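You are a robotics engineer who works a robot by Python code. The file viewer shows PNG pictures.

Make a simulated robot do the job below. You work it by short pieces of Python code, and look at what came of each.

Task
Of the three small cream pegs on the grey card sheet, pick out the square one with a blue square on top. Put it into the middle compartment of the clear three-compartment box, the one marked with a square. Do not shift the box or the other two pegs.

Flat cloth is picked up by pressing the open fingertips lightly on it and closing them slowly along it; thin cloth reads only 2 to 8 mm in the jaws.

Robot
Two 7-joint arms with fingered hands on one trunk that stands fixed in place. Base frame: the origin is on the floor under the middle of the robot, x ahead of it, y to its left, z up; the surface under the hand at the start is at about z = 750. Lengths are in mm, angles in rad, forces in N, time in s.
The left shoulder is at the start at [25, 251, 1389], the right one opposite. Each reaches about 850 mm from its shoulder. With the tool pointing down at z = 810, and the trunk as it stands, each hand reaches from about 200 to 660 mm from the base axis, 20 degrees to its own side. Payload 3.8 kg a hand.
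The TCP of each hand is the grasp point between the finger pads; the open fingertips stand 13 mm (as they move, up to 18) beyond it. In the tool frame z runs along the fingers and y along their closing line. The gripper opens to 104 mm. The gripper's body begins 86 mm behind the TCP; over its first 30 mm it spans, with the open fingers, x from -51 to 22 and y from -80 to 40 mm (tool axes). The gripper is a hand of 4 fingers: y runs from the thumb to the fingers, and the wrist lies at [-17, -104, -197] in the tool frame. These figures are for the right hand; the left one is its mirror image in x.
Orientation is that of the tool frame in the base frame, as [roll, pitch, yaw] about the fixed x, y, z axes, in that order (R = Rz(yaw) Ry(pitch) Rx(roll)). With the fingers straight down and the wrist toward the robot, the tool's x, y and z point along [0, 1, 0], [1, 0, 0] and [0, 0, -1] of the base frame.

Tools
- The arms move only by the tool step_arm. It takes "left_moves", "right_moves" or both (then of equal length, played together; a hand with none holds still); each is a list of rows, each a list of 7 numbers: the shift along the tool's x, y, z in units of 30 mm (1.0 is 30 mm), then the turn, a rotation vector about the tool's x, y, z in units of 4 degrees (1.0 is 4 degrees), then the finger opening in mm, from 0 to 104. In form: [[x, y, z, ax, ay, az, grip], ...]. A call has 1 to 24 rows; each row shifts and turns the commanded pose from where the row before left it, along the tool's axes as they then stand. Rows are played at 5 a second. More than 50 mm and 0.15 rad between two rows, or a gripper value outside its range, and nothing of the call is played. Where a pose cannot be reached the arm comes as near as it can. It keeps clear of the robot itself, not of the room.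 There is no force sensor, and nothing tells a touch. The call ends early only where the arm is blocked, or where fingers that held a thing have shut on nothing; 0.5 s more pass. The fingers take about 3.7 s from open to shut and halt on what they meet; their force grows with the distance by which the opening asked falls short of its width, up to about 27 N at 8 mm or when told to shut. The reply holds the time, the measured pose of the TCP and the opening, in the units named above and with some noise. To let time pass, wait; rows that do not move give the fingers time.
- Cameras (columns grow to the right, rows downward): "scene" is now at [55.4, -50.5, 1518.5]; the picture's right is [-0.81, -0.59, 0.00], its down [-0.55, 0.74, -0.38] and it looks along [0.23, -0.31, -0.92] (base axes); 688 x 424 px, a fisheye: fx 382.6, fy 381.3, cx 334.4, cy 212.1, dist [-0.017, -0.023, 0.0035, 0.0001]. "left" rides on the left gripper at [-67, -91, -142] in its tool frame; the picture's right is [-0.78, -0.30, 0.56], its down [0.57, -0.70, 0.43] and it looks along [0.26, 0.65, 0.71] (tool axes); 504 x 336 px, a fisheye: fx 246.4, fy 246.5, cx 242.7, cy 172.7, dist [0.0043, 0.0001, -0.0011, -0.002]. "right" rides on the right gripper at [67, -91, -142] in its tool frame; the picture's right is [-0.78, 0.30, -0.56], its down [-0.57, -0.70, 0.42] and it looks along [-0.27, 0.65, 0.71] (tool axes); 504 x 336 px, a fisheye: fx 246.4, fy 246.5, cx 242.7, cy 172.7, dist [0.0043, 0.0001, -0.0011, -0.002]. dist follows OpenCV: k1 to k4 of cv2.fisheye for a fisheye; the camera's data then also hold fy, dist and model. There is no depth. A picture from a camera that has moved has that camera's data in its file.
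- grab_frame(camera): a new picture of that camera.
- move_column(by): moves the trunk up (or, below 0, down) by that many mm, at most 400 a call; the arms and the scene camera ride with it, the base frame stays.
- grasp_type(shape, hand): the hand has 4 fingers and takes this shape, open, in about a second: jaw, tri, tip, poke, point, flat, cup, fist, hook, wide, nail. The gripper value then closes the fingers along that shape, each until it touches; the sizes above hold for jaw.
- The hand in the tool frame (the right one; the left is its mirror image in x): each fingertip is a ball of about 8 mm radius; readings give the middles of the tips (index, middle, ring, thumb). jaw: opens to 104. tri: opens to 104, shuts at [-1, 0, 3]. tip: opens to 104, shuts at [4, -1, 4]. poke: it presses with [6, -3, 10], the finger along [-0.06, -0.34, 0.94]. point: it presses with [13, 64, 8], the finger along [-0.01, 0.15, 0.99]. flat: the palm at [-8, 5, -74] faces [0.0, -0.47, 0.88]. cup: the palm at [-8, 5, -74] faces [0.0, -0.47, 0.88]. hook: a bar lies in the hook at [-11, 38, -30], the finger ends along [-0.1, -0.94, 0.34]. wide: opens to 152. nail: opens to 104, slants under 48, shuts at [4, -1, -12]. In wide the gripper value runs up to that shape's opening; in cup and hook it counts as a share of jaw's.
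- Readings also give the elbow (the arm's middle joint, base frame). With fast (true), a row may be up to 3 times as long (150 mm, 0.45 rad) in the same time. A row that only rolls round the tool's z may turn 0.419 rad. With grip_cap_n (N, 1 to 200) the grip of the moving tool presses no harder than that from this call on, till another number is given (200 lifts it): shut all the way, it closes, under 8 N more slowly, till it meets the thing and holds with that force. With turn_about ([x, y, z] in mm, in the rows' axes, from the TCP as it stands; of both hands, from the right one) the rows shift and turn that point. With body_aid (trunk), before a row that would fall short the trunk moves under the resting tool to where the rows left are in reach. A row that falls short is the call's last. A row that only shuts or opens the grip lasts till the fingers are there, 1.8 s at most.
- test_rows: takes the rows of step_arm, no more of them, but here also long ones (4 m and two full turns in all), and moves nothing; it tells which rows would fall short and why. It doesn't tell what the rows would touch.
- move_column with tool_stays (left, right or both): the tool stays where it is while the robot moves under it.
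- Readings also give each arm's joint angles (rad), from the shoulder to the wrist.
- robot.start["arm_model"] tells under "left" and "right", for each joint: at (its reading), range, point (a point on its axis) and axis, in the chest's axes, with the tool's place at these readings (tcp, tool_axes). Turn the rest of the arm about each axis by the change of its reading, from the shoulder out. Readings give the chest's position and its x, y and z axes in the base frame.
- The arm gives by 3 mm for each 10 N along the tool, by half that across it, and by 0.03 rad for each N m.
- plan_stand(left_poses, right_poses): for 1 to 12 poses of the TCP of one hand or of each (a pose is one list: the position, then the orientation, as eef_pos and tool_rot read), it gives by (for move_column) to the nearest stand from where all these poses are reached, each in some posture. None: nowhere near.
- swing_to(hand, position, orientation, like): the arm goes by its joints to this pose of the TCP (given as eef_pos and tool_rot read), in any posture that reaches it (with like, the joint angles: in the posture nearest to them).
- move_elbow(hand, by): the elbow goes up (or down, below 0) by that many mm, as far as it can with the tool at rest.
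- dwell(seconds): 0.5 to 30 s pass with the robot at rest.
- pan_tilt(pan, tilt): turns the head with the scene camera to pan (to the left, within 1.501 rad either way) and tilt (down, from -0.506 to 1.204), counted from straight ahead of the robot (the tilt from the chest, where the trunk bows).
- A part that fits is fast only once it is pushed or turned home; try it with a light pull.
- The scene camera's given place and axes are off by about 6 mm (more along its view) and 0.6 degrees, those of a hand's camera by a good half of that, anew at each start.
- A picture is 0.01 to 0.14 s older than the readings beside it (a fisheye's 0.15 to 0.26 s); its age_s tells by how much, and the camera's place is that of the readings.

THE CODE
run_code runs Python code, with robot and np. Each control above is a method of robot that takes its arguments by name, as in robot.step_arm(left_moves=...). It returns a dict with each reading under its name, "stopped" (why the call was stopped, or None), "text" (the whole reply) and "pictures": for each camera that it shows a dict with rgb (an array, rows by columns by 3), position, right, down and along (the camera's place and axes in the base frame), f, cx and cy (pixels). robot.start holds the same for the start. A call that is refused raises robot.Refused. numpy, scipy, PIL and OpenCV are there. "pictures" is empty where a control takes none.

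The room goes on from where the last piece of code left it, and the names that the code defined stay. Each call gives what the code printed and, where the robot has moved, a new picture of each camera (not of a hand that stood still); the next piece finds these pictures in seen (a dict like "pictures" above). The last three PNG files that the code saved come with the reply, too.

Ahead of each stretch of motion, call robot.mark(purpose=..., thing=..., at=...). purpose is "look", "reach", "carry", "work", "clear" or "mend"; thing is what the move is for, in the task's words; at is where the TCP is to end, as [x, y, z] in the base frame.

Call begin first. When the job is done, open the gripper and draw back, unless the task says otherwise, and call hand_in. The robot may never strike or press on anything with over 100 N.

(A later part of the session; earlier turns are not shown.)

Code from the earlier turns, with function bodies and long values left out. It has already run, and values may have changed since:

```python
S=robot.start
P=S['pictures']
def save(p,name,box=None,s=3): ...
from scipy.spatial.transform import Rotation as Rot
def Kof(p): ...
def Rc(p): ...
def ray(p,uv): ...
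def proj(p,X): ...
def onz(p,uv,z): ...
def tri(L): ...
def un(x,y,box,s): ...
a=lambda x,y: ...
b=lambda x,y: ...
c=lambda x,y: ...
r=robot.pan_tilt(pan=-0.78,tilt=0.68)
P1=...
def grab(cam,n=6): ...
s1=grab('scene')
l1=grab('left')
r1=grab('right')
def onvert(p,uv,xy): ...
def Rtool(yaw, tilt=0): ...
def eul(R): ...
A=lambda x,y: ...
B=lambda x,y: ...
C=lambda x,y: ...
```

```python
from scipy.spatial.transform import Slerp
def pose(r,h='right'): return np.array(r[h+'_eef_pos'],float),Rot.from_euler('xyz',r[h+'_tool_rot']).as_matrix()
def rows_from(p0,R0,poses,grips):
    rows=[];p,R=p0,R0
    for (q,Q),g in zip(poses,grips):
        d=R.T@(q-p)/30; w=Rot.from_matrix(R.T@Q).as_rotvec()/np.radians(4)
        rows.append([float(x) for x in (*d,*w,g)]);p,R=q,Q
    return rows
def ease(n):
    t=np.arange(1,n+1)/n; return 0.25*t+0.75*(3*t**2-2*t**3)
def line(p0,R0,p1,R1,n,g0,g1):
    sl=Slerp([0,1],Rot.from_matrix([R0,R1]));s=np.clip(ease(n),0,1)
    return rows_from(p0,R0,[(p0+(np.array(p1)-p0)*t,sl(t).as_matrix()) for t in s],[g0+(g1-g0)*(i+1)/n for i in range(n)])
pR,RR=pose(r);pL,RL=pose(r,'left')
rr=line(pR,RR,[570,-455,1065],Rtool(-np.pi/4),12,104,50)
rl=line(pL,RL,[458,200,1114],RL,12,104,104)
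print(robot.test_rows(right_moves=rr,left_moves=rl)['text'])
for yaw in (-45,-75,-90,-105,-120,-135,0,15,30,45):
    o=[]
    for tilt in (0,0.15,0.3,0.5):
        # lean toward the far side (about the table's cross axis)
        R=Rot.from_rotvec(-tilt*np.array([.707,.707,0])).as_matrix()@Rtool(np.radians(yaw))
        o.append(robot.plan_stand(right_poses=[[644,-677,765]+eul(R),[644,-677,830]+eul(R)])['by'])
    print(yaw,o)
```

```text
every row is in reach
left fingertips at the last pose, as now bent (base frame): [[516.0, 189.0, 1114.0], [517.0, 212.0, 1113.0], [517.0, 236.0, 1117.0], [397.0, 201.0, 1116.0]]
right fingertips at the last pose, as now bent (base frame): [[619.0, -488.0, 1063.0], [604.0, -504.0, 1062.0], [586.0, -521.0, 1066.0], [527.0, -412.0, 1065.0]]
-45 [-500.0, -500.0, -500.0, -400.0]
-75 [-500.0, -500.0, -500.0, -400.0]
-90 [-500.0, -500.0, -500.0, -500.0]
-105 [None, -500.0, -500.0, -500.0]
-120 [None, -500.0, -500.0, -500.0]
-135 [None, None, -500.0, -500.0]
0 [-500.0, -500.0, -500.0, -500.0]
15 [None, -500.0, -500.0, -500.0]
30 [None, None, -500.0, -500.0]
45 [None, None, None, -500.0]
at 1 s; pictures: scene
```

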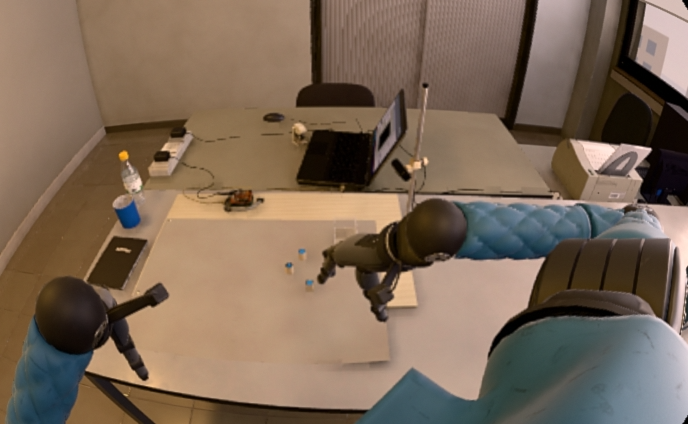

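```python
robot.mark(purpose="reach",thing="square peg with a blue square on top",at=[570,-455,1065])
r=robot.grasp_type(shape='tip',hand='right')
print(r['right_fingertips'])
r=robot.step_arm(right_moves=rr,left_moves=rl)
print(r['text'])
s2=grab('scene');l2=grab('left');r2=grab('right')
save(s2,'a.png',(275,205,395,305),10)
save(r2,'c.png',None,3)
save(l2,'b.png',(384,0,504,130),8)
```

```text
[[12.2, 58.1, 2.8], [-10.8, -3.4, -45.4], [-30.3, -7.2, -51.3], [0.4, -60.5, 1.5]]
t: 5.9
left_eef_pos: [457.9, 202.7, 1117.8]
left_tool_rot: [-3.138, -0.002, 1.57]
left_opening: 103.5
left_shape: jaw
left_fingertips: [[-12.5, 59.5, 2.5], [11.3, 60.2, 3.5], [34.7, 60.5, 0.0], [-0.4, -59.9, 0.8]]
left_joint angles: [0.703, 0.749, -0.782, 2.199, 0.539, -1.639, 0.96]
left_elbow: [199.6, 456.4, 1212.5]
right_eef_pos: [568.3, -454.3, 1065.8]
right_tool_rot: [-3.138, 0.002, 0.791]
right_opening: 50.3
right_shape: tip
right_fingertips: [[9.9, 31.6, 3.7], [-11.1, -4.1, -46.5], [-29.9, -7.0, -54.6], [0.3, -33.9, 3.5]]
right_joint angles: [0.632, 0.707, -0.41, 1.513, 0.29, -1.518, 0.991]
right_elbow: [192.8, -451.1, 1198.5]
left joints allow a turn about the tool's z of: [4.014, -0.524]
right joints allow a turn about the tool's z of: [1.396, -1.92]
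trunk travel left (down, up): [-539.0, 217.0]
chest position: [10.1, -0.3, 1389.2]
chest axes: [[0.9999, 0.0, -0.0168], [0.0, 1.0, 0.0004], [0.0168, -0.0004, 0.9999]]
head pan, tilt: [-0.782, 0.682]
at 6 s; pictures: scene, right, left, a.png, c.png, b.png
```

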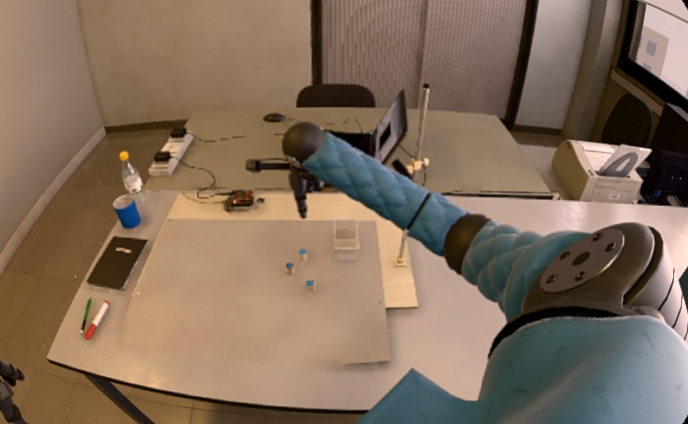

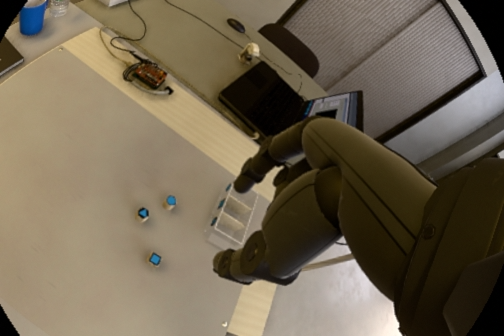

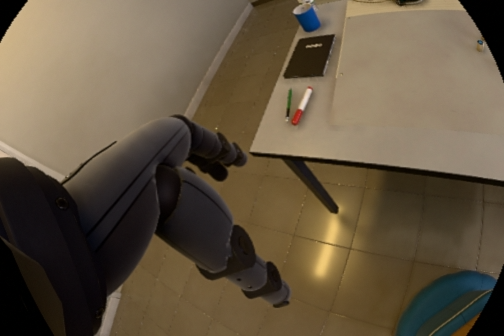

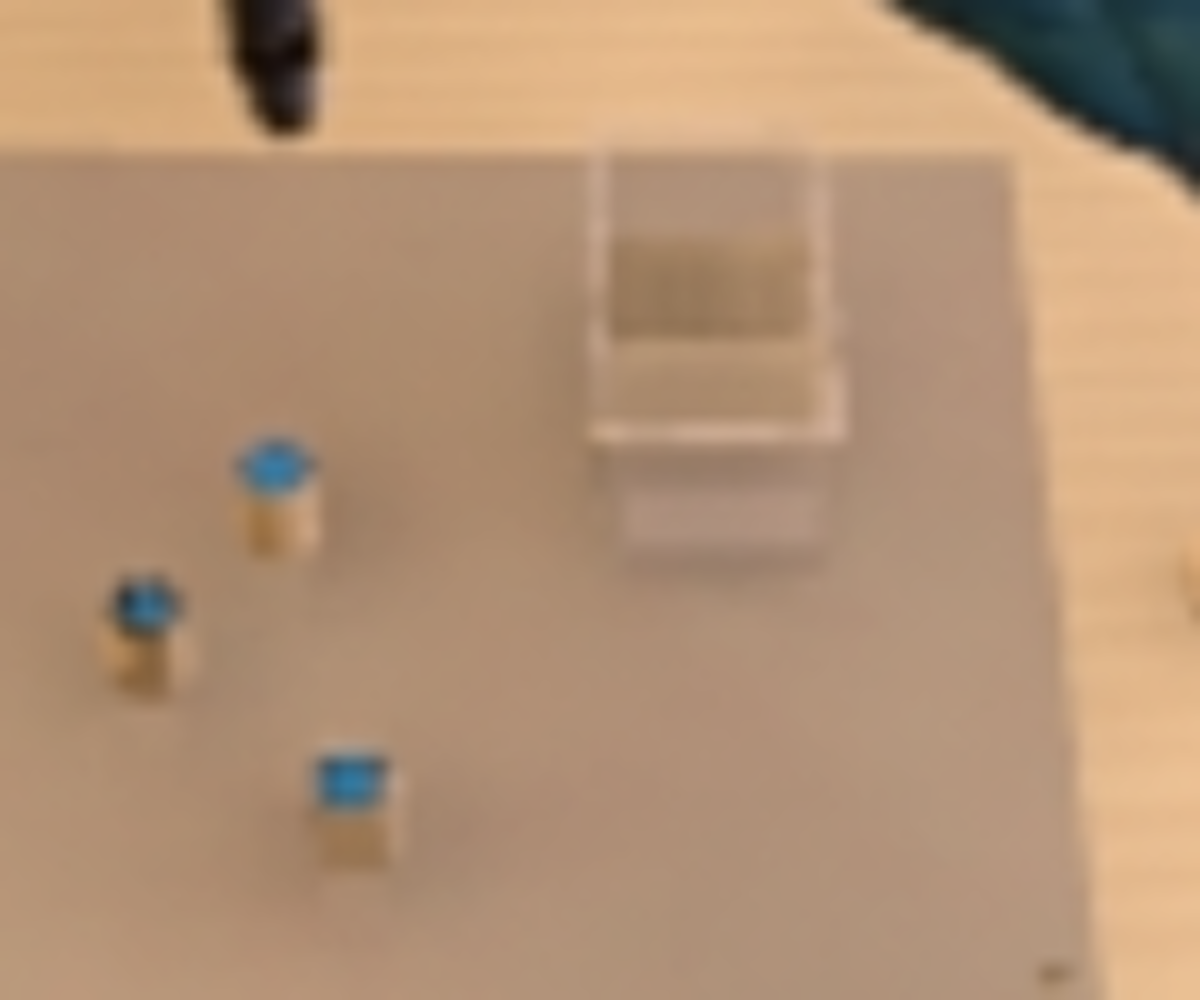

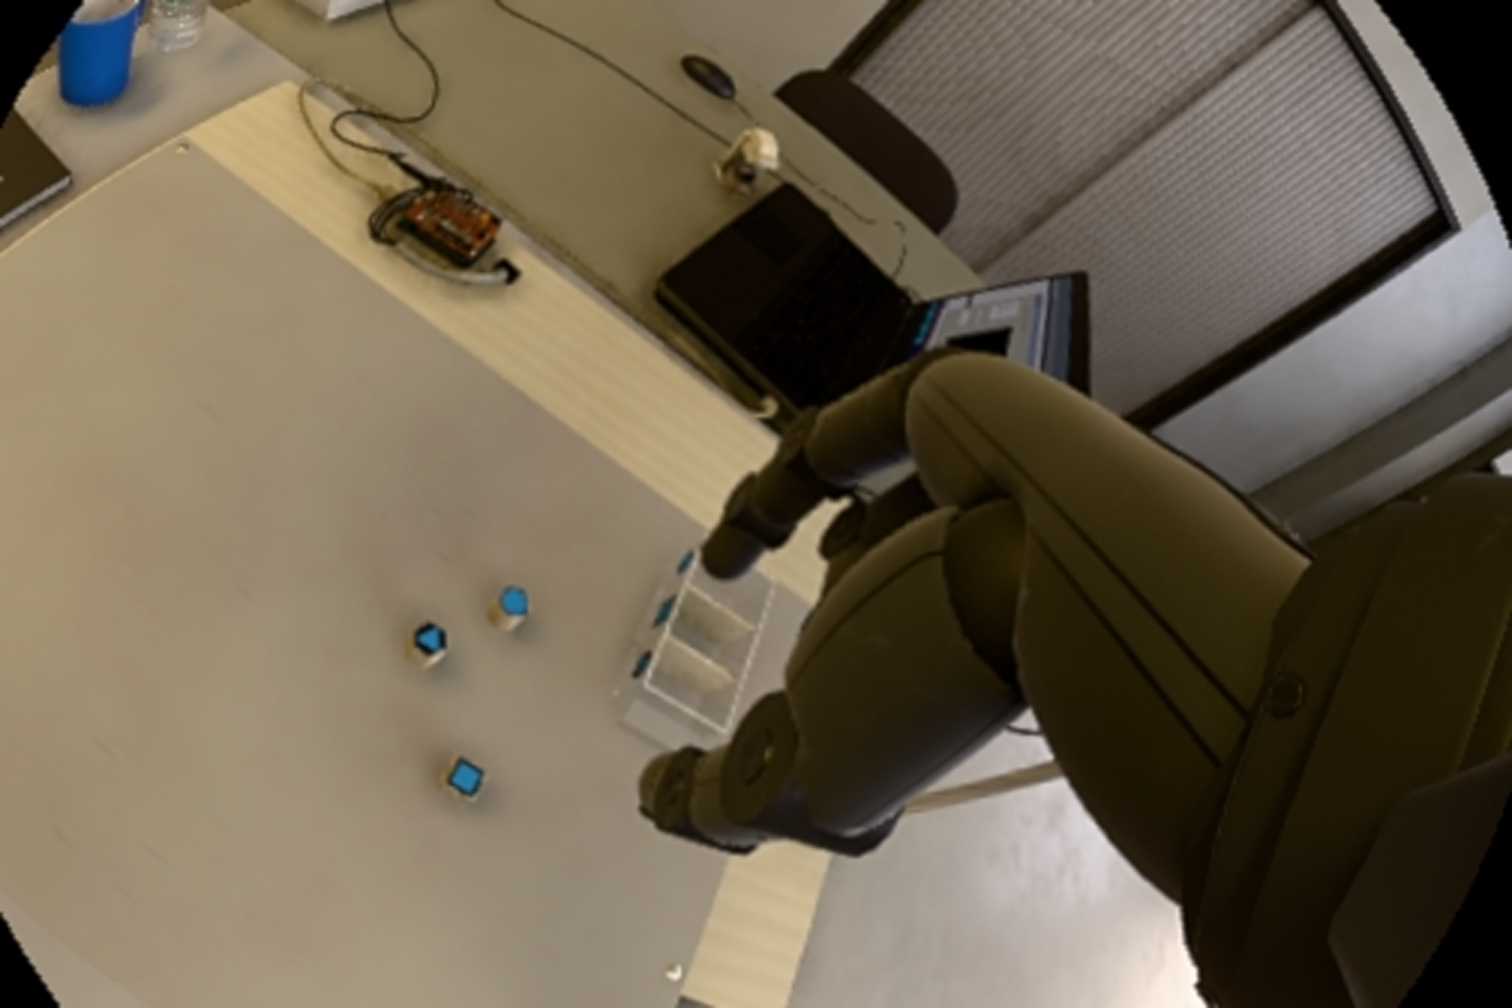

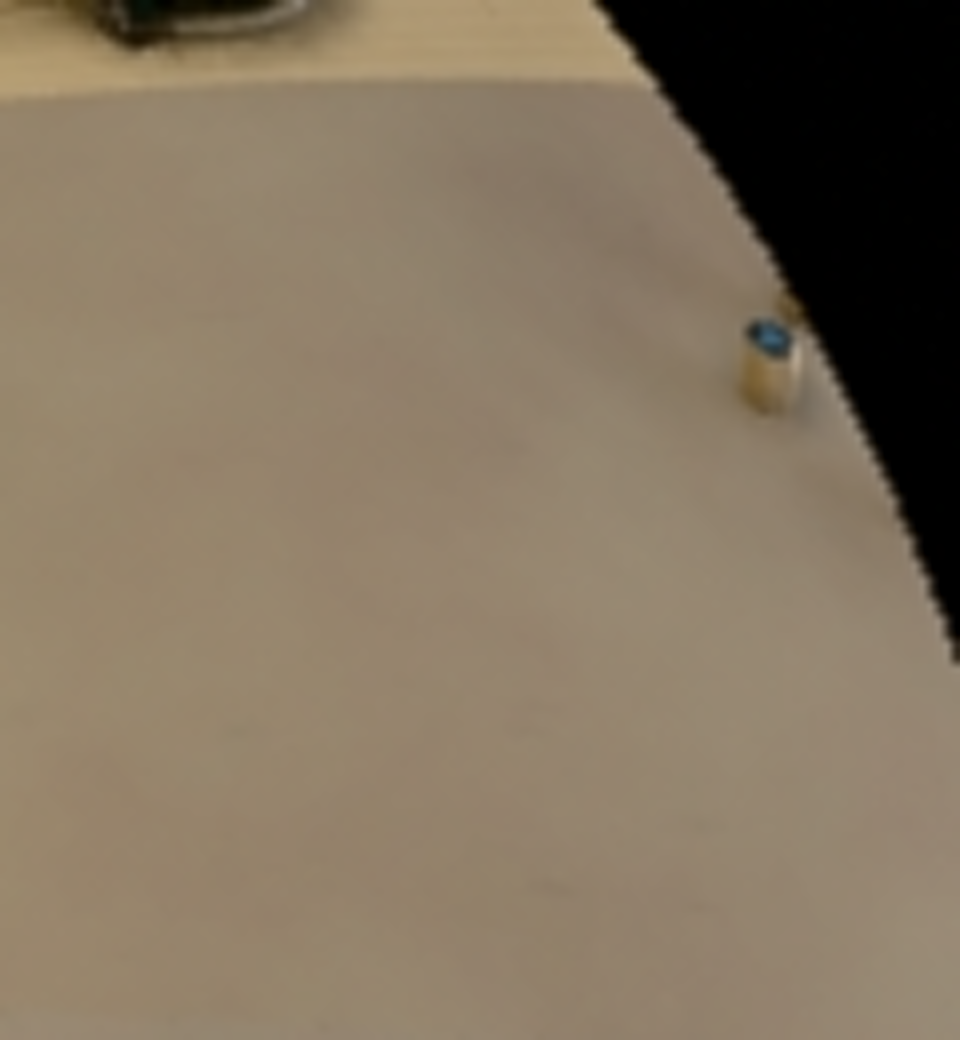

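```python
save(r2,'a.png',(195,170,275,260),12)
save(r2,'b.png',(125,185,195,275),12)
def blue(p,uv,rad=9):
    u,v=int(round(uv[0])),int(round(uv[1]))
    im=p['rgb'][v-rad:v+rad+1,u-rad:u+rad+1].astype(float)
    w=np.clip(im[...,2]-im[...,0]-10,0,None)
    yy,xx=np.mgrid[-rad:rad+1,-rad:rad+1]
    return (u+(w*xx).sum()/w.sum(),v+(w*yy).sum()/w.sum())
pegs=dict(sq=[590,-475,767],hex=[678,-478,767],rnd=[697,-543,767])
for k,X in pegs.items():
    L=[(p,blue(p,proj(p,np.array(X,float))[0])) for p in ([l1,r1,r2] if k!='rnd' else [l1,r2])]
    print(k,tri(L),tri(L[-2:]),onz(*L[-1],767))
```

```text
sq (array([ 578.62, -466.07,  782.12]), [np.float64(4.7), np.float64(3.1), np.float64(3.1)]) (array([ 575.05, -465.96,  786.36]), [np.float64(1.4), np.float64(1.4)]) [ 576.42 -470.14  767.  ]
hex (array([ 663.21, -467.29,  782.82]), [np.float64(4.9), np.float64(3.5), np.float64(3.5)]) (array([ 657.85, -466.71,  788.77]), [np.float64(1.7), np.float64(1.7)]) [ 663.67 -471.4   767.  ]
rnd (array([ 679.39, -525.64,  783.13]), [np.float64(3.1), np.float64(3.1)]) (array([ 679.39, -525.64,  783.13]), [np.float64(3.1), np.float64(3.1)]) [ 681.7  -534.56  767.  ]
at 6 s; pictures: a.png, b.png
```

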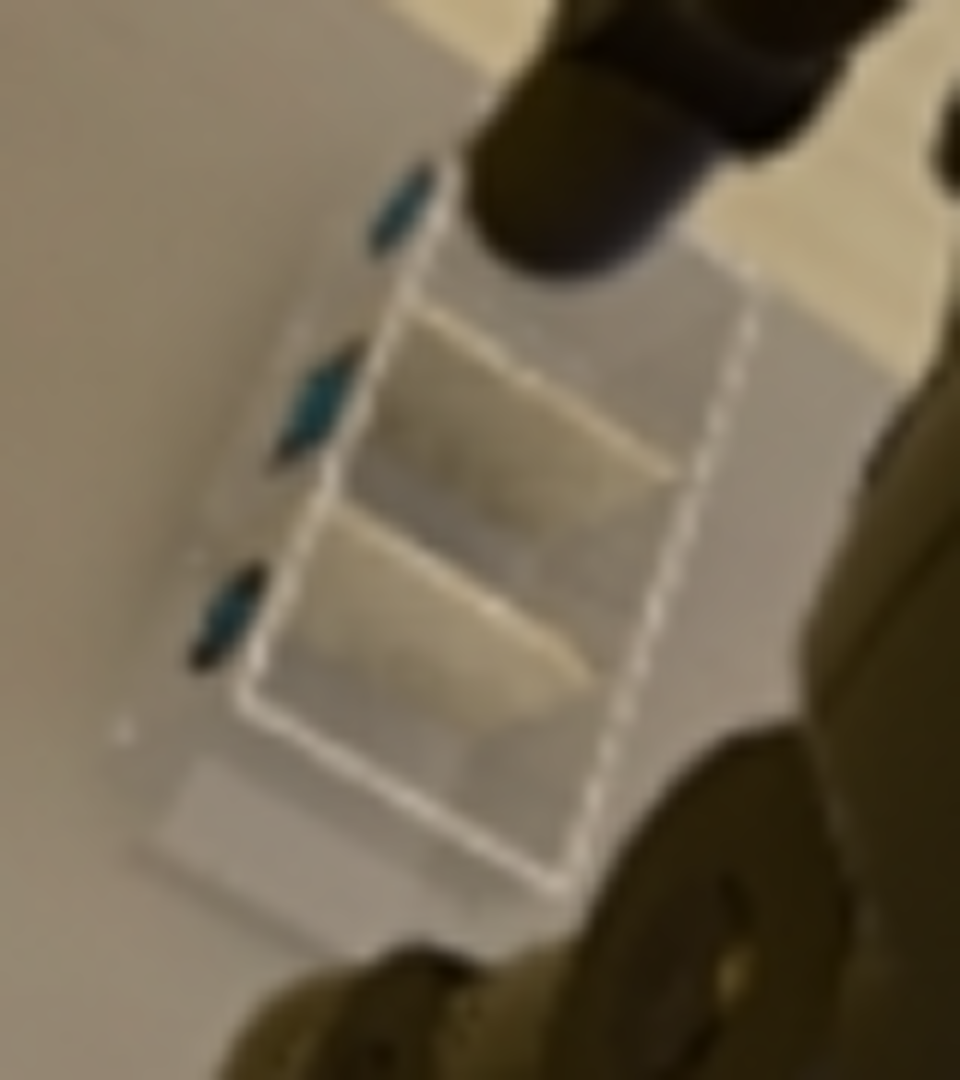

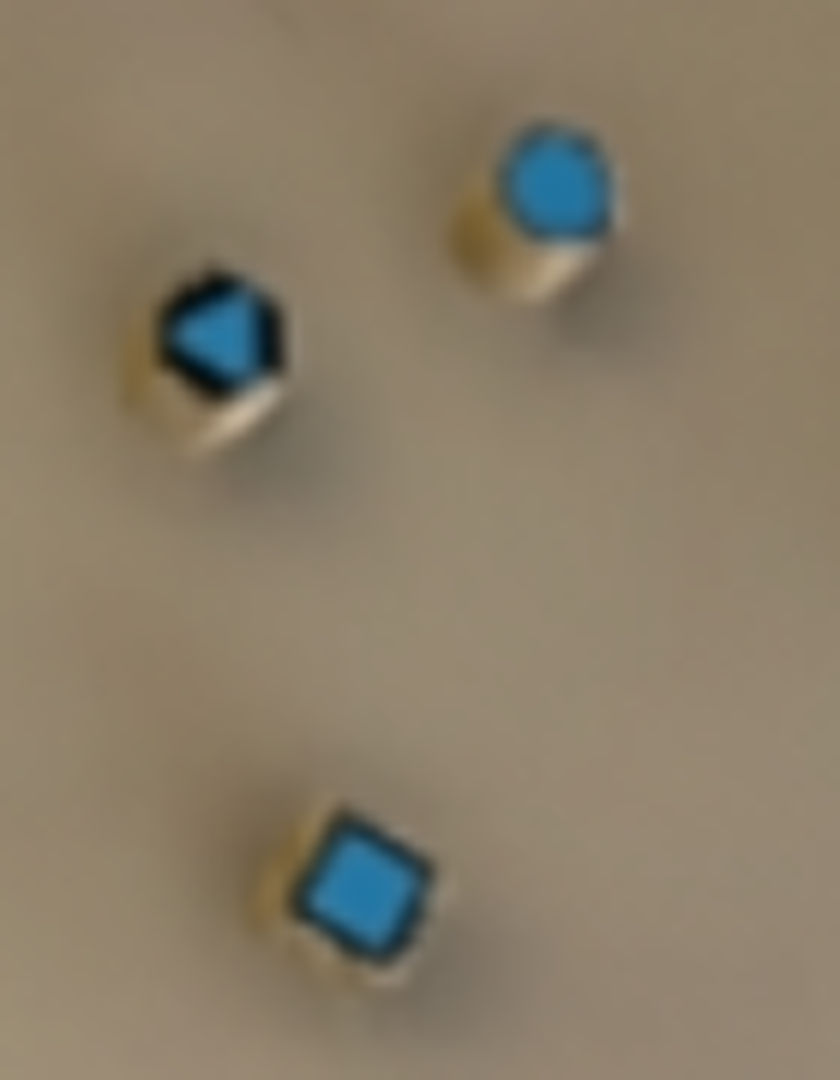

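```python
robot.mark(purpose="reach",thing="square peg with a blue square on top",at=[570,-455,885])
r=robot.move_column(by=-180)
print(r['text'])
s3=grab('scene');r3=grab('right');st3=r
save(r3,'c.png',None,3)
save(s3,'a.png',None,2)
```

```text
t: 8.6
left_eef_pos: [456.0, 200.4, 939.3]
left_tool_rot: [-3.14, 0.0, 1.57]
left_opening: 103.5
left_shape: jaw
left_fingertips: [[-12.5, 59.5, 2.5], [11.3, 60.2, 3.5], [34.7, 60.5, 0.0], [-0.4, -59.9, 0.8]]
left_joint angles: [0.574, 0.621, -0.564, 2.302, 0.422, -1.778, 0.815]
left_elbow: [203.9, 425.1, 981.6]
right_eef_pos: [570.4, -453.1, 887.1]
right_tool_rot: [-3.139, 0.0, 0.781]
right_opening: 50.3
right_shape: tip
right_fingertips: [[9.9, 31.6, 3.7], [-11.1, -4.1, -46.5], [-29.9, -7.0, -54.6], [0.3, -33.9, 3.5]]
right_joint angles: [0.557, 0.543, -0.112, 1.637, 0.099, -1.611, 0.801]
right_elbow: [200.2, -413.9, 972.2]
trunk travel left (down, up): [-359.0, 397.0]
chest position: [34.7, -0.8, 1209.0]
chest axes: [[0.9961, 0.0, -0.0886], [0.0, 1.0, 0.0003], [0.0886, -0.0003, 0.9961]]
head pan, tilt: [-0.782, 0.682]
at 9 s; pictures: scene, right, left, c.png, a.png
```

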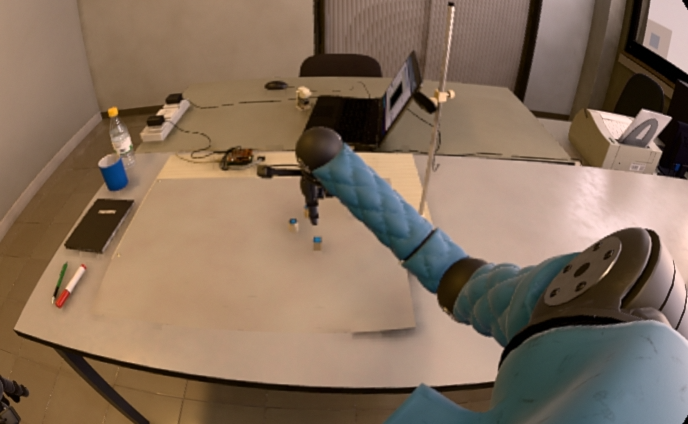

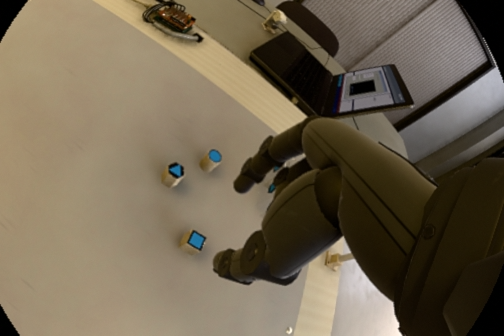

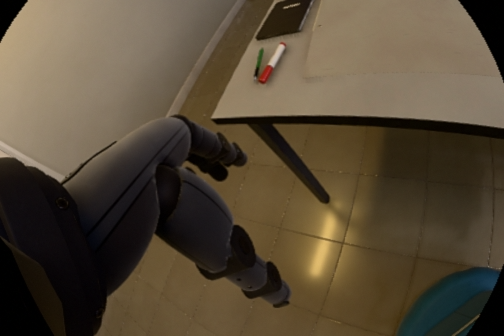

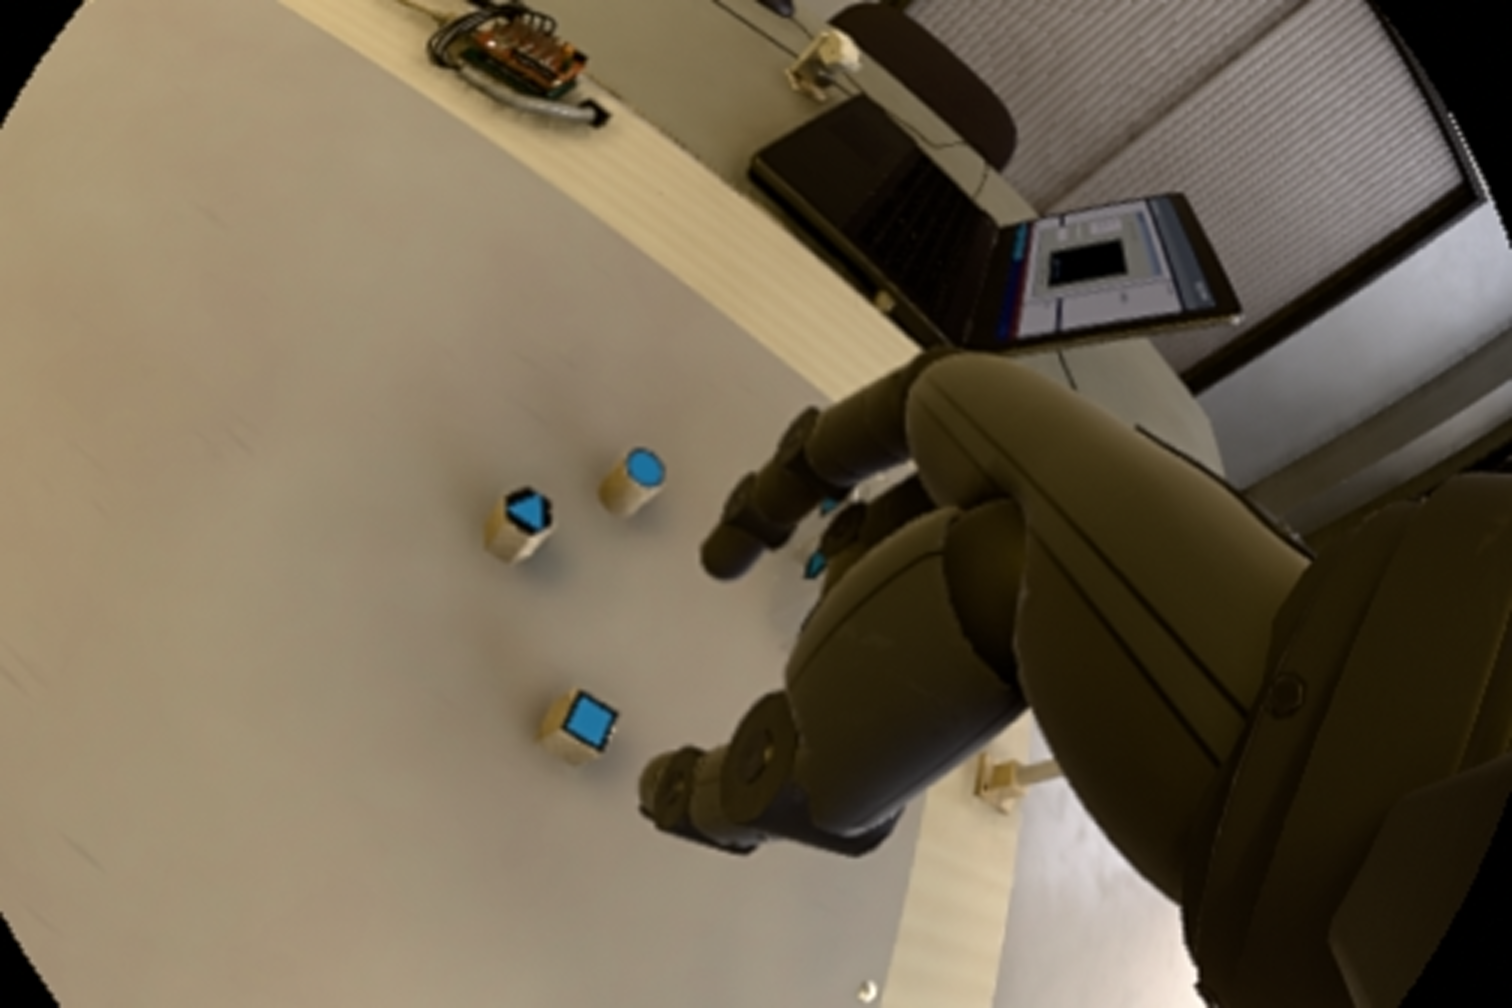

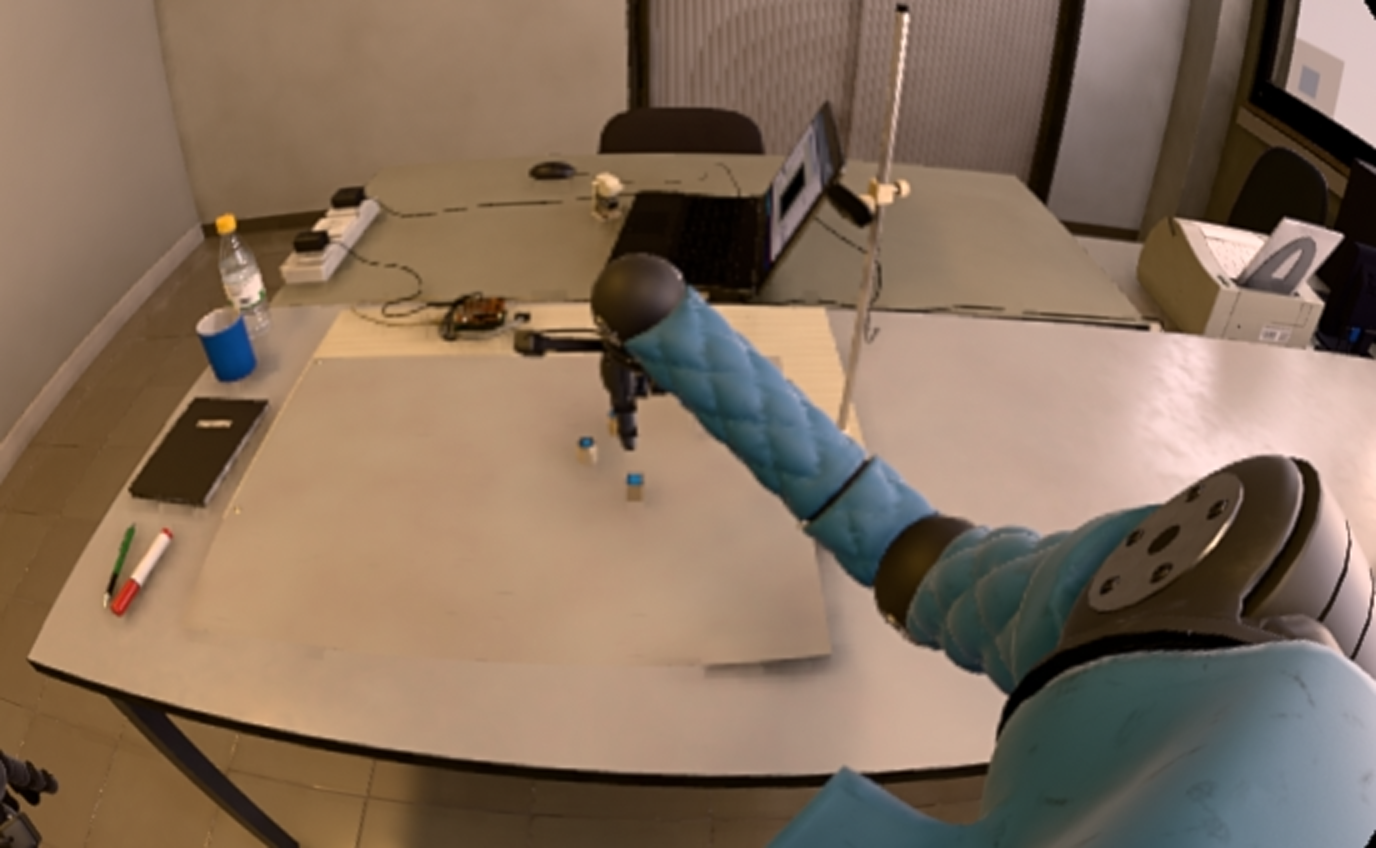

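```python
from scipy.optimize import least_squares
s0=P['scene']
V=dict(s0=('s',s0),s1=('s',s1),s2=('s',s2),s3=('s',s3),l1=('l',l1),l2=('l',l2),r1=('r',r1),r2=('r',r2),r3=('r',r3))
obs=[]
def U(x,y,s,box=(0,0)): return un(x,y,box,s)
pegs=dict(sq=[578,-466,783],hex=[662,-467,783],rnd=[679,-526,783])
for k,X in pegs.items():
    for v,(c_,p) in V.items():
        if (k,v) in [('rnd','r1'),('rnd','s3'),('rnd','l2'),('sq','l2')]: continue
        uv=proj(p,np.array(X,float))[0]
        rad=14 if v=='r3' else 7
        uv=blue(p,blue(p,uv,rad),rad); obs.append((k,v,uv,0.4 if k!='hex' else 0.6))
obs+=[('pinA','r2',U(673,971,3),.6),('pinA','r3',U(867,990,3),.6),('pinA','s2',U(1055,968,10,(275,205)),1),
('pinB','r2',U(183,148,3),.7),('pinB','l1',U(917,142,3),.7),('pinB','s1',U(339,441,2),.7),('pinB','s3',U(319,362,2),.7),
('pinC','r1',U(535,162,3),.7),('pinC','l1',U(852,351,3),.7),('pinC','s3',U(237,510,2),.7),('pinC','l2',(341,73),1),
('cap','r1',U(850,50,3),.7),('cap','s1',U(247,311,2),.7),('cap','s0',U(124,33,2),.7),('cap','s3',U(226,224,2),.7),
('mouse','r2',U(708,76,3),1),('mouse','s1',U(548,234,2),1),('mouse','s3',U(551,170,2),1),
('bNL','r2',U(243,700,12,(195,170)),.5),('bNL','s2',U(598,433,10,(275,205)),.6),('bNL','l1',U(620,402,10,(420,20)),.6),
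('bNR','r2',U(566,888,12,(195,170)),.5),('bNR','s2',U(838,433,10,(275,205)),.6),
('d1L','r2',U(325,490,12,(195,170)),.6),('d1L','s2',U(599,340,10,(275,205)),.8),('d1L','l1',U(587,313,10,(420,20)),.6),
('d2L','r2',U(403,298,12,(195,170)),.6),('d2L','s2',U(598,230,10,(275,205)),.8),('d2L','l1',U(545,215,10,(420,20)),.6),
('d2R','r2',U(697,480,12,(195,170)),.6),('d2R','s2',U(822,230,10,(275,205)),.8),
('bFR','r2',U(757,285,12,(195,170)),1),('bFR','s2',U(818,135,10,(275,205)),1.5),
('bFL','r2',U(455,150,12,(195,170)),2),('bFL','s2',U(598,135,10,(275,205)),1.5),('bFL','l1',U(498,120,10,(420,20)),1),
('ptop','s1',U(851,171,2),.7),('ptop','s3',U(903,8,2),.7),
('pbase','r3',U(1010,778,3),2),('pbase','r1',U(915,833,3),2),('pbase','s2',(400,260),2),
('wc1','s1',U(625,462,5,(270,70)),1.5),('wc1','s3',U(835,191,2),1.5),('wc2','s1',U(687,540,5,(270,70)),1.5),('wc2','s3',U(864,217,2),1.5)]
def corr(p,m):
    q=dict(p);R=Rc(p);u_,_,vt=np.linalg.svd(R);R=u_@vt
    q['position']=p['position']+R@m[:3];R=R@Rot.from_rotvec(m[3:]).as_matrix()
    q['right'],q['down'],q['along']=R.T;return q
known=[]  # (view, X, uv, sigma)
def BA(verbose=True):
    names=sorted({o[0] for o in obs});vs=list(V)
    X0=[tri([(V[v][1],uv) for k,v,uv,s in obs if k==n])[0] for n in names]
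    sig=dict(s=np.array([4,4,7,.007,.007,.007]),l=np.array([2.3,2.3,3.5,.004,.004,.004]),r=np.array([2.3,2.3,3.5,.004,.004,.004]))
    sv=np.array([.5,.5,.5,.0012,.0012,.0012])
    def unp(x):
        M={c_:x[6*i:6*i+6]*sig[c_] for i,c_ in enumerate('slr')}
        W={v:corr(V[v][1],M[V[v][0]]+x[18+6*i:24+6*i]*sv) for i,v in enumerate(vs)}
        return M,W,dict(zip(names,x[18+6*len(vs):].reshape(-1,3)))
    def f(x):
        M,W,X=unp(x)
        return np.concatenate([(proj(W[v],X[k])[0]-uv)/s for k,v,uv,s in obs]+[(proj(W[v],Xk)[0]-uv)/s for v,Xk,uv,s in known]+[x[:18+6*len(vs)]])
    so=least_squares(f,np.r_[np.zeros(18+6*len(vs)),np.ravel(X0)],loss='soft_l1',f_scale=2)
    M,W,X=unp(so.x);sd=np.sqrt(np.diag(np.linalg.inv(so.jac.T@so.jac)))[18+6*len(vs):].reshape(-1,3)
    if verbose:
        for c_ in M: print(c_,M[c_][:3],np.degrees(M[c_][3:]))
        for n,s in zip(names,sd): print(n,X[n],s)
        print([(k,v,(proj(W[v],X[k])[0]-uv).round(1)) for k,v,uv,s in obs if np.abs(proj(W[v],X[k])[0]-uv).max()>1.5*s],so.cost)
    return M,W,X
M,W,X=BA()
p3,R3=pose(st3)
tips=[p3+R3@np.array(t) for t in st3['right_fingertips']]
print(proj(r3,np.array(tips)),proj(W['r3'],np.array(tips)))
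save(r3,'a.png',(170,150,290,290),9)
```

```text
s [-1.66  1.79 -3.64] [-0.67  0.08 -0.12]
l [ 0.99  0.48 -2.25] [-0.1   0.3  -0.01]
r [-1.01 -2.11 -1.18] [ 0.17 -0.16 -0.01]
bFL [ 687.02 -660.6   815.58] [ 6.9  10.34 10.26]
bFR [ 653.11 -724.36  804.3 ] [ 4.65 10.56 11.45]
bNL [ 600.33 -579.03  817.02] [2.07 2.84 4.2 ]
bNR [ 556.95 -628.02  813.68] [1.96 3.33 4.75]
cap [1320.28 -262.77  955.43] [15.55  3.56  6.85]
d1L [ 631.48 -612.66  807.61] [2.51 3.82 5.07]
d2L [ 661.5  -640.66  808.58] [2.89 4.38 5.56]
d2R [ 618.23 -687.57  810.86] [2.62 5.26 6.37]
hex [ 658.77 -463.21  789.11] [2.14 1.9  3.43]
mouse [ 1499.43 -1049.85   742.56] [58.48 42.5  30.01]
pbase [ 468.15 -705.81  775.28] [3.27 7.25 6.92]
pinA [ 415.16 -557.33  765.15] [2.09 2.66 4.13]
pinB [1114.51 -305.2   760.56] [8.73 2.8  6.73]
pinC [893.49 -83.74 760.9 ] [6.67 2.34 6.26]
ptop [ 464.27 -702.05 1287.06] [5.15 8.44 3.6 ]
rnd [ 673.98 -523.19  788.83] [2.16 2.16 3.52]
sq [ 575.14 -461.99  788.46] [1.7  1.62 2.98]
wc1 [ 508.67 -684.84 1086.12] [12.88 19.47 11.8 ]
wc2 [ 453.41 -656.29 1084.2 ] [10.77 17.83 11.34]
[] 14.213466093669593
[[239.59 180.2 ]
 [294.89 209.04]
 [324.36 224.09]
 [221.31 258.52]] [[241.83 184.19]
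 [297.06 213.74]
 [326.15 228.53]
 [223.98 262.32]]
at 9 s; pictures: a.png
```

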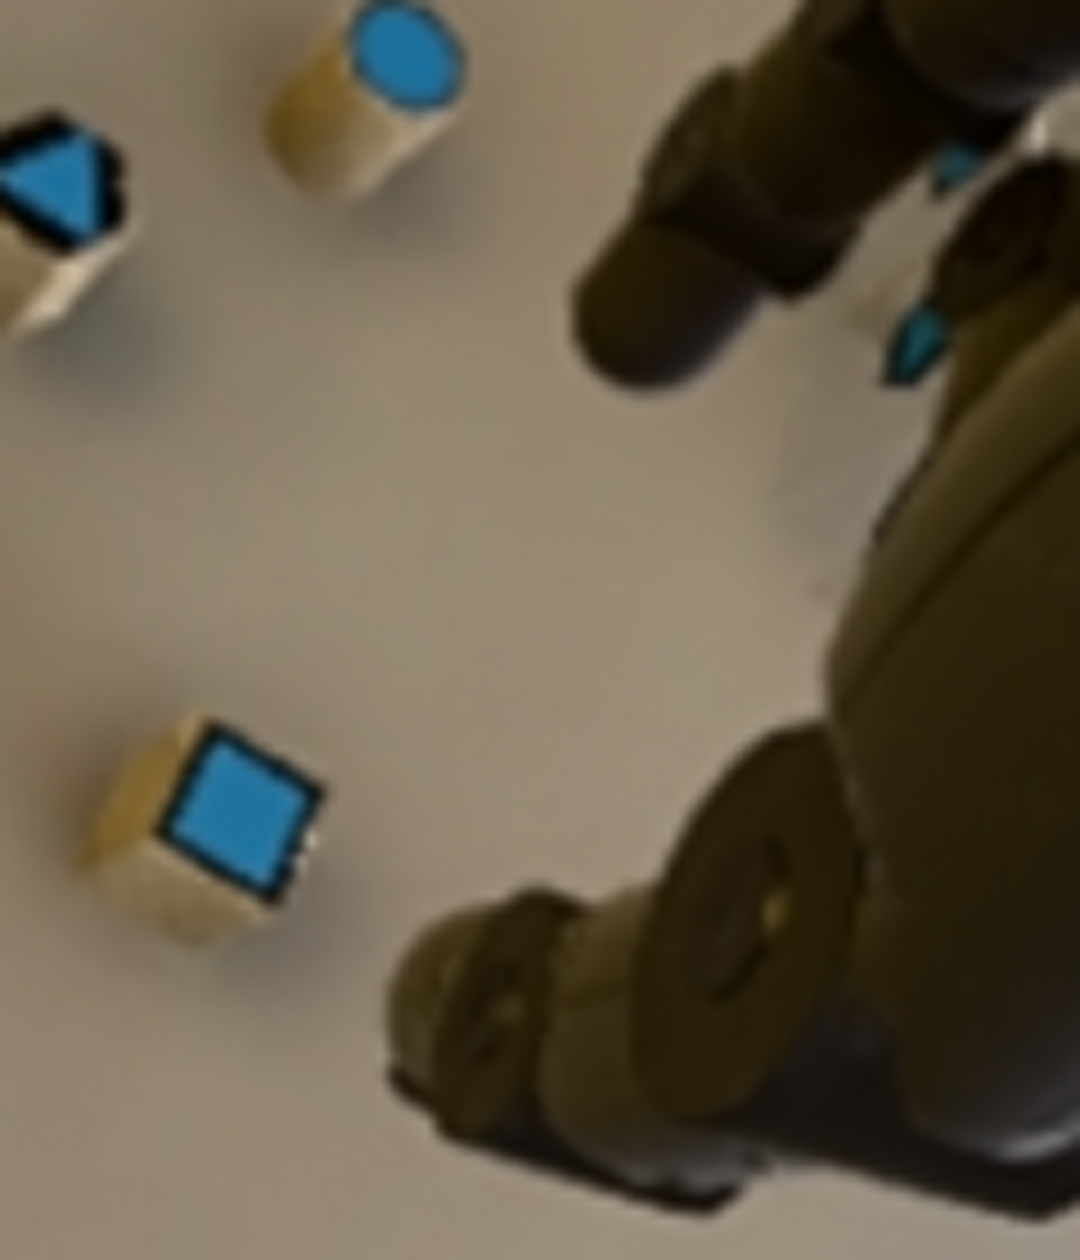

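```python
D=lambda x,y:un(x,y,(170,150),9)
known=[('r3',tips[0],D(648,315),.7),('r3',tips[3],D(478,1010),1.5)]
M,W,X=BA()
zt=X['sq'][2]
def uvw(p): return np.array([(p[0]-p[1])/2**.5,(p[0]+p[1])/2**.5,p[2]])
print('label',[uvw(onz(W['r3'],D(*u),zt)) for u in [(210,718),(326,790),(275,906),(155,829)]])
print('body',[uvw(onz(W['r3'],D(*u),zt)) for u in [(200,712),(335,790),(280,918),(143,833)]])
for z in (754,757,760,763): print('base',[uvw(onz(W['r3'],D(*u),z)) for u in [(130,760),(195,945),(80,865)]])
E=lambda x,y:un(x,y,(195,170),12)
for z in (806,810,814): print('rim',[uvw(onz(W['r2'],E(*u),z))[:2] for u in [(243,700),(566,888),(325,490),(630,695),(403,298),(697,480),(757,285)]])
for z in (758,762): print('floor',[uvw(onz(W['r2'],E(*u),z))[:2] for u in [(480,735),(545,540),(140,850),(340,965)]])
AM=S['arm_model']['right']
ax=np.array(AM['axis']);ax/=np.linalg.norm(ax,axis=1)[:,None];pt=np.array(AM['point']);q0=np.array(AM['at']);rng=np.array(AM['range'])
def fk(q,cp,cR):
    R=cR.copy();t=np.array(cp,float);pts=[]
    for i in range(7):
        pts.append(R@pt[i]+t)
        Ri=Rot.from_rotvec(ax[i]*(q[i]-q0[i])).as_matrix()
        t=t+R@(pt[i]-Ri@pt[i]);R=R@Ri
    return R@np.array(AM['tcp'])+t,R@np.array(AM['tool_axes']).T,np.array(pts)
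print(fk(r['right_joint angles'],r['chest position'],np.array(r['chest axes']).T))
for yy in (0,-0.78):
  out=[]
  for d in range(500,900,10):
    q=robot.plan_stand(right_poses=[[25+d*np.cos(yy),-251+d*np.sin(yy),790]+eul(Rtool(yy,0))]); out.append((d,q['by']))
  print(yy,out)
```

```text
s [-1.59  1.6  -3.75] [-0.66  0.08 -0.13]
l [ 0.92  0.4  -2.51] [-0.09  0.3  -0.03]
r [-0.65 -2.29 -1.7 ] [ 0.18 -0.17 -0.03]
bFL [ 686.98 -660.54  816.2 ] [ 6.68 10.31  9.99]
bFR [ 653.09 -724.27  804.99] [ 4.4  10.54 11.19]
bNL [ 600.28 -578.99  817.65] [1.4  2.73 3.64]
bNR [ 556.91 -627.94  814.39] [1.32 3.24 4.2 ]
cap [1319.42 -262.58  956.23] [15.36  3.2   6.52]
d1L [ 631.44 -612.62  808.23] [1.95 3.76 4.58]
d2L [ 661.46 -640.62  809.2 ] [2.4  4.34 5.09]
d2R [ 618.19 -687.48  811.55] [2.15 5.22 5.93]
hex [ 658.68 -463.16  789.77] [1.38 1.64 2.75]
mouse [ 1499.59 -1049.73   743.18] [58.55 42.48 29.91]
pbase [ 468.15 -705.74  776.02] [3.   7.22 6.53]
pinA [ 415.13 -557.28  765.92] [1.59 2.5  3.48]
pinB [1113.86 -305.07  761.5 ] [8.3  2.46 6.32]
pinC [893.01 -83.8  761.7 ] [6.51 1.85 5.89]
ptop [ 464.3  -701.96 1287.5 ] [5.04 8.41 3.24]
rnd [ 673.9  -523.13  789.48] [1.39 1.97 2.81]
sq [ 575.04 -461.95  789.14] [0.75 1.32 2.14]
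wc1 [ 508.71 -684.78 1086.61] [12.82 19.45 11.67]
wc2 [ 453.46 -656.27 1084.67] [10.7  17.81 11.22]
[] 14.516377433413627
label [array([741.89,  88.39, 789.14]), array([741.84,  71.22, 789.14]), array([725.11,  71.17, 789.14]), array([725.73,  88.55, 789.14])]
body [array([741.85,  89.83, 789.14]), array([742.48,  70.15, 789.14]), array([724.09,  69.99, 789.14]), array([724.5 ,  89.64, 789.14])]
base [array([745.97,  86.9 , 754.  ]), array([727.67,  67.73, 754.  ]), array([729.16,  86.66, 754.  ])]
base [array([744.74,  87.59, 757.  ]), array([726.64,  68.62, 757.  ]), array([728.12,  87.35, 757.  ])]
base [array([743.52,  88.27, 760.  ]), array([725.62,  69.52, 760.  ]), array([727.08,  88.04, 760.  ])]
base [array([742.29,  88.96, 763.  ]), array([724.59,  70.41, 763.  ]), array([726.03,  88.73, 763.  ])]
rim [array([840.18,  10.47]), array([842.46, -54.74]), array([881.61,  12.32]), array([881.2 , -53.71]), array([923.13,  13.71]), array([927.42, -51.84]), array([973.32, -49.99])]
rim [array([838.1 ,  11.85]), array([840.36, -52.71]), array([879.12,  13.69]), array([878.72, -51.69]), array([920.23,  15.06]), array([924.48, -49.84]), array([969.92, -48.01])]
rim [array([836.03,  13.23]), array([838.26, -50.68]), array([876.64,  15.05]), array([876.23, -49.67]), array([917.33,  16.41]), array([921.54, -47.84]), array([966.52, -46.03])]
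floor [array([885.52, -51.42]), array([929.91, -49.25]), array([829.54,  -0.12]), array([830.55, -42.55])]
floor [array([883.26, -49.64]), array([927.26, -47.49]), array([827.78,   1.21]), array([828.78, -40.84])]
(array([ 565.53, -452.52,  889.51]), array([[ 0.71,  0.71, -0.  ],
       [ 0.71, -0.71, -0.  ],
       [-0.  , -0.  , -1.  ]]), array([[  51.92, -180.6 , 1208.42],
       [  51.92, -249.6 , 1208.49],
       [  89.42, -299.69, 1134.82],
       [ 203.97, -413.64,  974.41],
       [ 301.42, -416.32,  995.39],
       [ 480.49, -389.99, 1086.12],
       [ 503.68, -413.55, 1042.15]]))
0 [(500, 0.0), (510, 0.0), (520, 0.0), (530, 0.0), (540, 0.0), (550, 0.0), (560, 0.0), (570, 0.0), (580, 0.0), (590, -100.0), (600, -100.0), (610, -100.0), (620, -100.0), (630, -100.0), (640, -100.0), (650, -100.0), (660, -200.0), (670, -200.0), (680, -200.0), (690, -200.0), (700, -200.0), (710, -300.0), (720, -300.0), (730, -300.0), (740, -300.0), (750, -300.0), (760, -300.0), (770, -300.0), (780, -300.0), (790, -300.0), (800, -300.0), (810, -300.0), (820, -300.0), (830, -300.0), (840, None), (850, None), (860, None), (870, None), (880, None), (890, None)]
-0.78 [(500, 0.0), (510, 0.0), (520, 0.0), (530, 0.0), (540, 0.0), (550, 0.0), (560, 0.0), (570, 0.0), (580, -100.0), (590, -100.0), (600, -100.0), (610, -100.0), (620, -100.0), (630, -100.0), (640, -200.0), (650, -200.0), (660, -200.0), (670, -300.0), (680, -300.0), (690, -300.0), (700, -300.0), (710, -300.0), (720, -300.0), (730, -300.0), (740, -300.0), (750, -300.0), (760, -300.0), (770, -300.0), (780, None), (790, None), (800, None), (810, None), (820, None), (830, None), (840, None), (850, None), (860, None), (870, None), (880, None), (890, None)]
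at 9 s; pictures: scene
```

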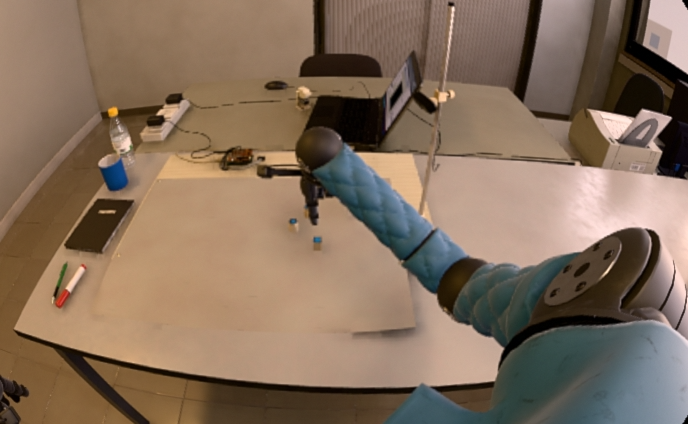

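```python
for q4 in (0.035,0.2,0.4,0.6,0.8,1.0):
    q=np.array(r['right_joint angles']);q[3]=q4;_,_,pp=fk(q,[0,0,0],np.eye(3));print(q4,np.linalg.norm(pp[5]-pp[1]))
pR,RR=pose(r)
print(robot.test_rows(right_moves=line(pR,RR,[571,-466,789],Rtool(np.radians(-45)),4,50,40))['text'])
for yaw in (-45,-90,-105,-115,-125,-135):
    o=[]
    for tilt in (0,0.1,0.2,0.3,0.5):
        R=Rot.from_rotvec(-tilt*np.array([.707,.707,0])).as_matrix()@Rtool(np.radians(yaw))
        o.append(robot.plan_stand(right_poses=[[623,-649,808]+eul(R),[623,-649,850]+eul(R)])['by'])
    print(yaw,o)
print(robot.test_rows(right_moves=line(pR,RR,[623,-649,850],Rtool(np.radians(-115)),12,50,50))['text'])
print(robot.test_rows(right_moves=line(pR,RR,[623,-649,850],Rtool(np.radians(-45)),12,50,50))['text'])
def lim(yy,z):
    lo,hi=500,1000
    while hi-lo>2:
        d=(lo+hi)/2
        b_=robot.plan_stand(right_poses=[[25+d*np.cos(yy),-251+d*np.sin(yy),z]+eul(Rtool(yy,0))])['by']
        if b_ is None: hi=d
        else: lo=d;bb=b_
    p=np.array([25+lo*np.cos(yy),-251+lo*np.sin(yy),z]);return p+Rtool(yy)@np.array([-17,-104,-197]),bb
Ls=[lim(yy,z) for yy in (0,-0.6,-1.0) for z in (600,700,800,900)]
for l in Ls: print(l)
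```

```text
0.035 621.0262560863702
0.2 622.8996727391626
0.4 619.4996044243582
0.6 609.9195910465738
0.8 594.2558296606107
1.0 572.6656752403209
every row is in reach
right fingertips at the last pose, as now bent (base frame): [[600.0, -483.0, 784.0], [559.0, -472.0, 834.0], [544.0, -484.0, 842.0], [546.0, -444.0, 785.0]]
-45 [-300.0, -300.0, -200.0, -200.0, -200.0]
-90 [-300.0, -300.0, -300.0, -300.0, -200.0]
-105 [-300.0, -300.0, -300.0, -300.0, -300.0]
-115 [-300.0, -300.0, -300.0, -300.0, -300.0]
-125 [None, -300.0, -300.0, -300.0, -300.0]
-135 [None, None, -300.0, -300.0, -300.0]
right hand would fall short: row 9, 10, 11, 12 (row 9: the arm is stretched; short by 14.0 mm and 0.087 rad; the last pose is in reach with the trunk moved by -200.0 mm; with body_aid the robot looks for a place from which the rows are in reach)
right fingertips at the last pose, as now bent (base frame): [[618.0, -683.0, 846.0], [614.0, -642.0, 896.0], [598.0, -631.0, 904.0], [637.0, -619.0, 847.0]]
every row is in reach
right fingertips at the last pose, as now bent (base frame): [[652.0, -666.0, 846.0], [612.0, -655.0, 896.0], [596.0, -666.0, 904.0], [598.0, -626.0, 847.0]]
(array([ 749.12, -268.  ,  797.  ]), -300.0)
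(array([ 758.89, -268.  ,  897.  ]), -300.0)
(array([ 751.08, -268.  ,  997.  ]), -300.0)
(array([ 723.73, -268.  , 1097.  ]), -300.0)
(array([ 585.64, -655.15,  797.  ]), -300.0)
(array([ 593.7 , -660.67,  897.  ]), -300.0)
(array([ 587.26, -656.26,  997.  ]), -300.0)
(array([ 564.69, -640.82, 1097.  ]), -300.0)
(array([ 357.62, -800.49,  797.  ]), -300.0)
(array([ 362.9 , -808.71,  897.  ]), -300.0)
(array([ 358.68, -802.13,  997.  ]), -300.0)
(array([ 349.18, -787.34, 1097.  ]), -200.0)
at 9 s; pictures: scene
```

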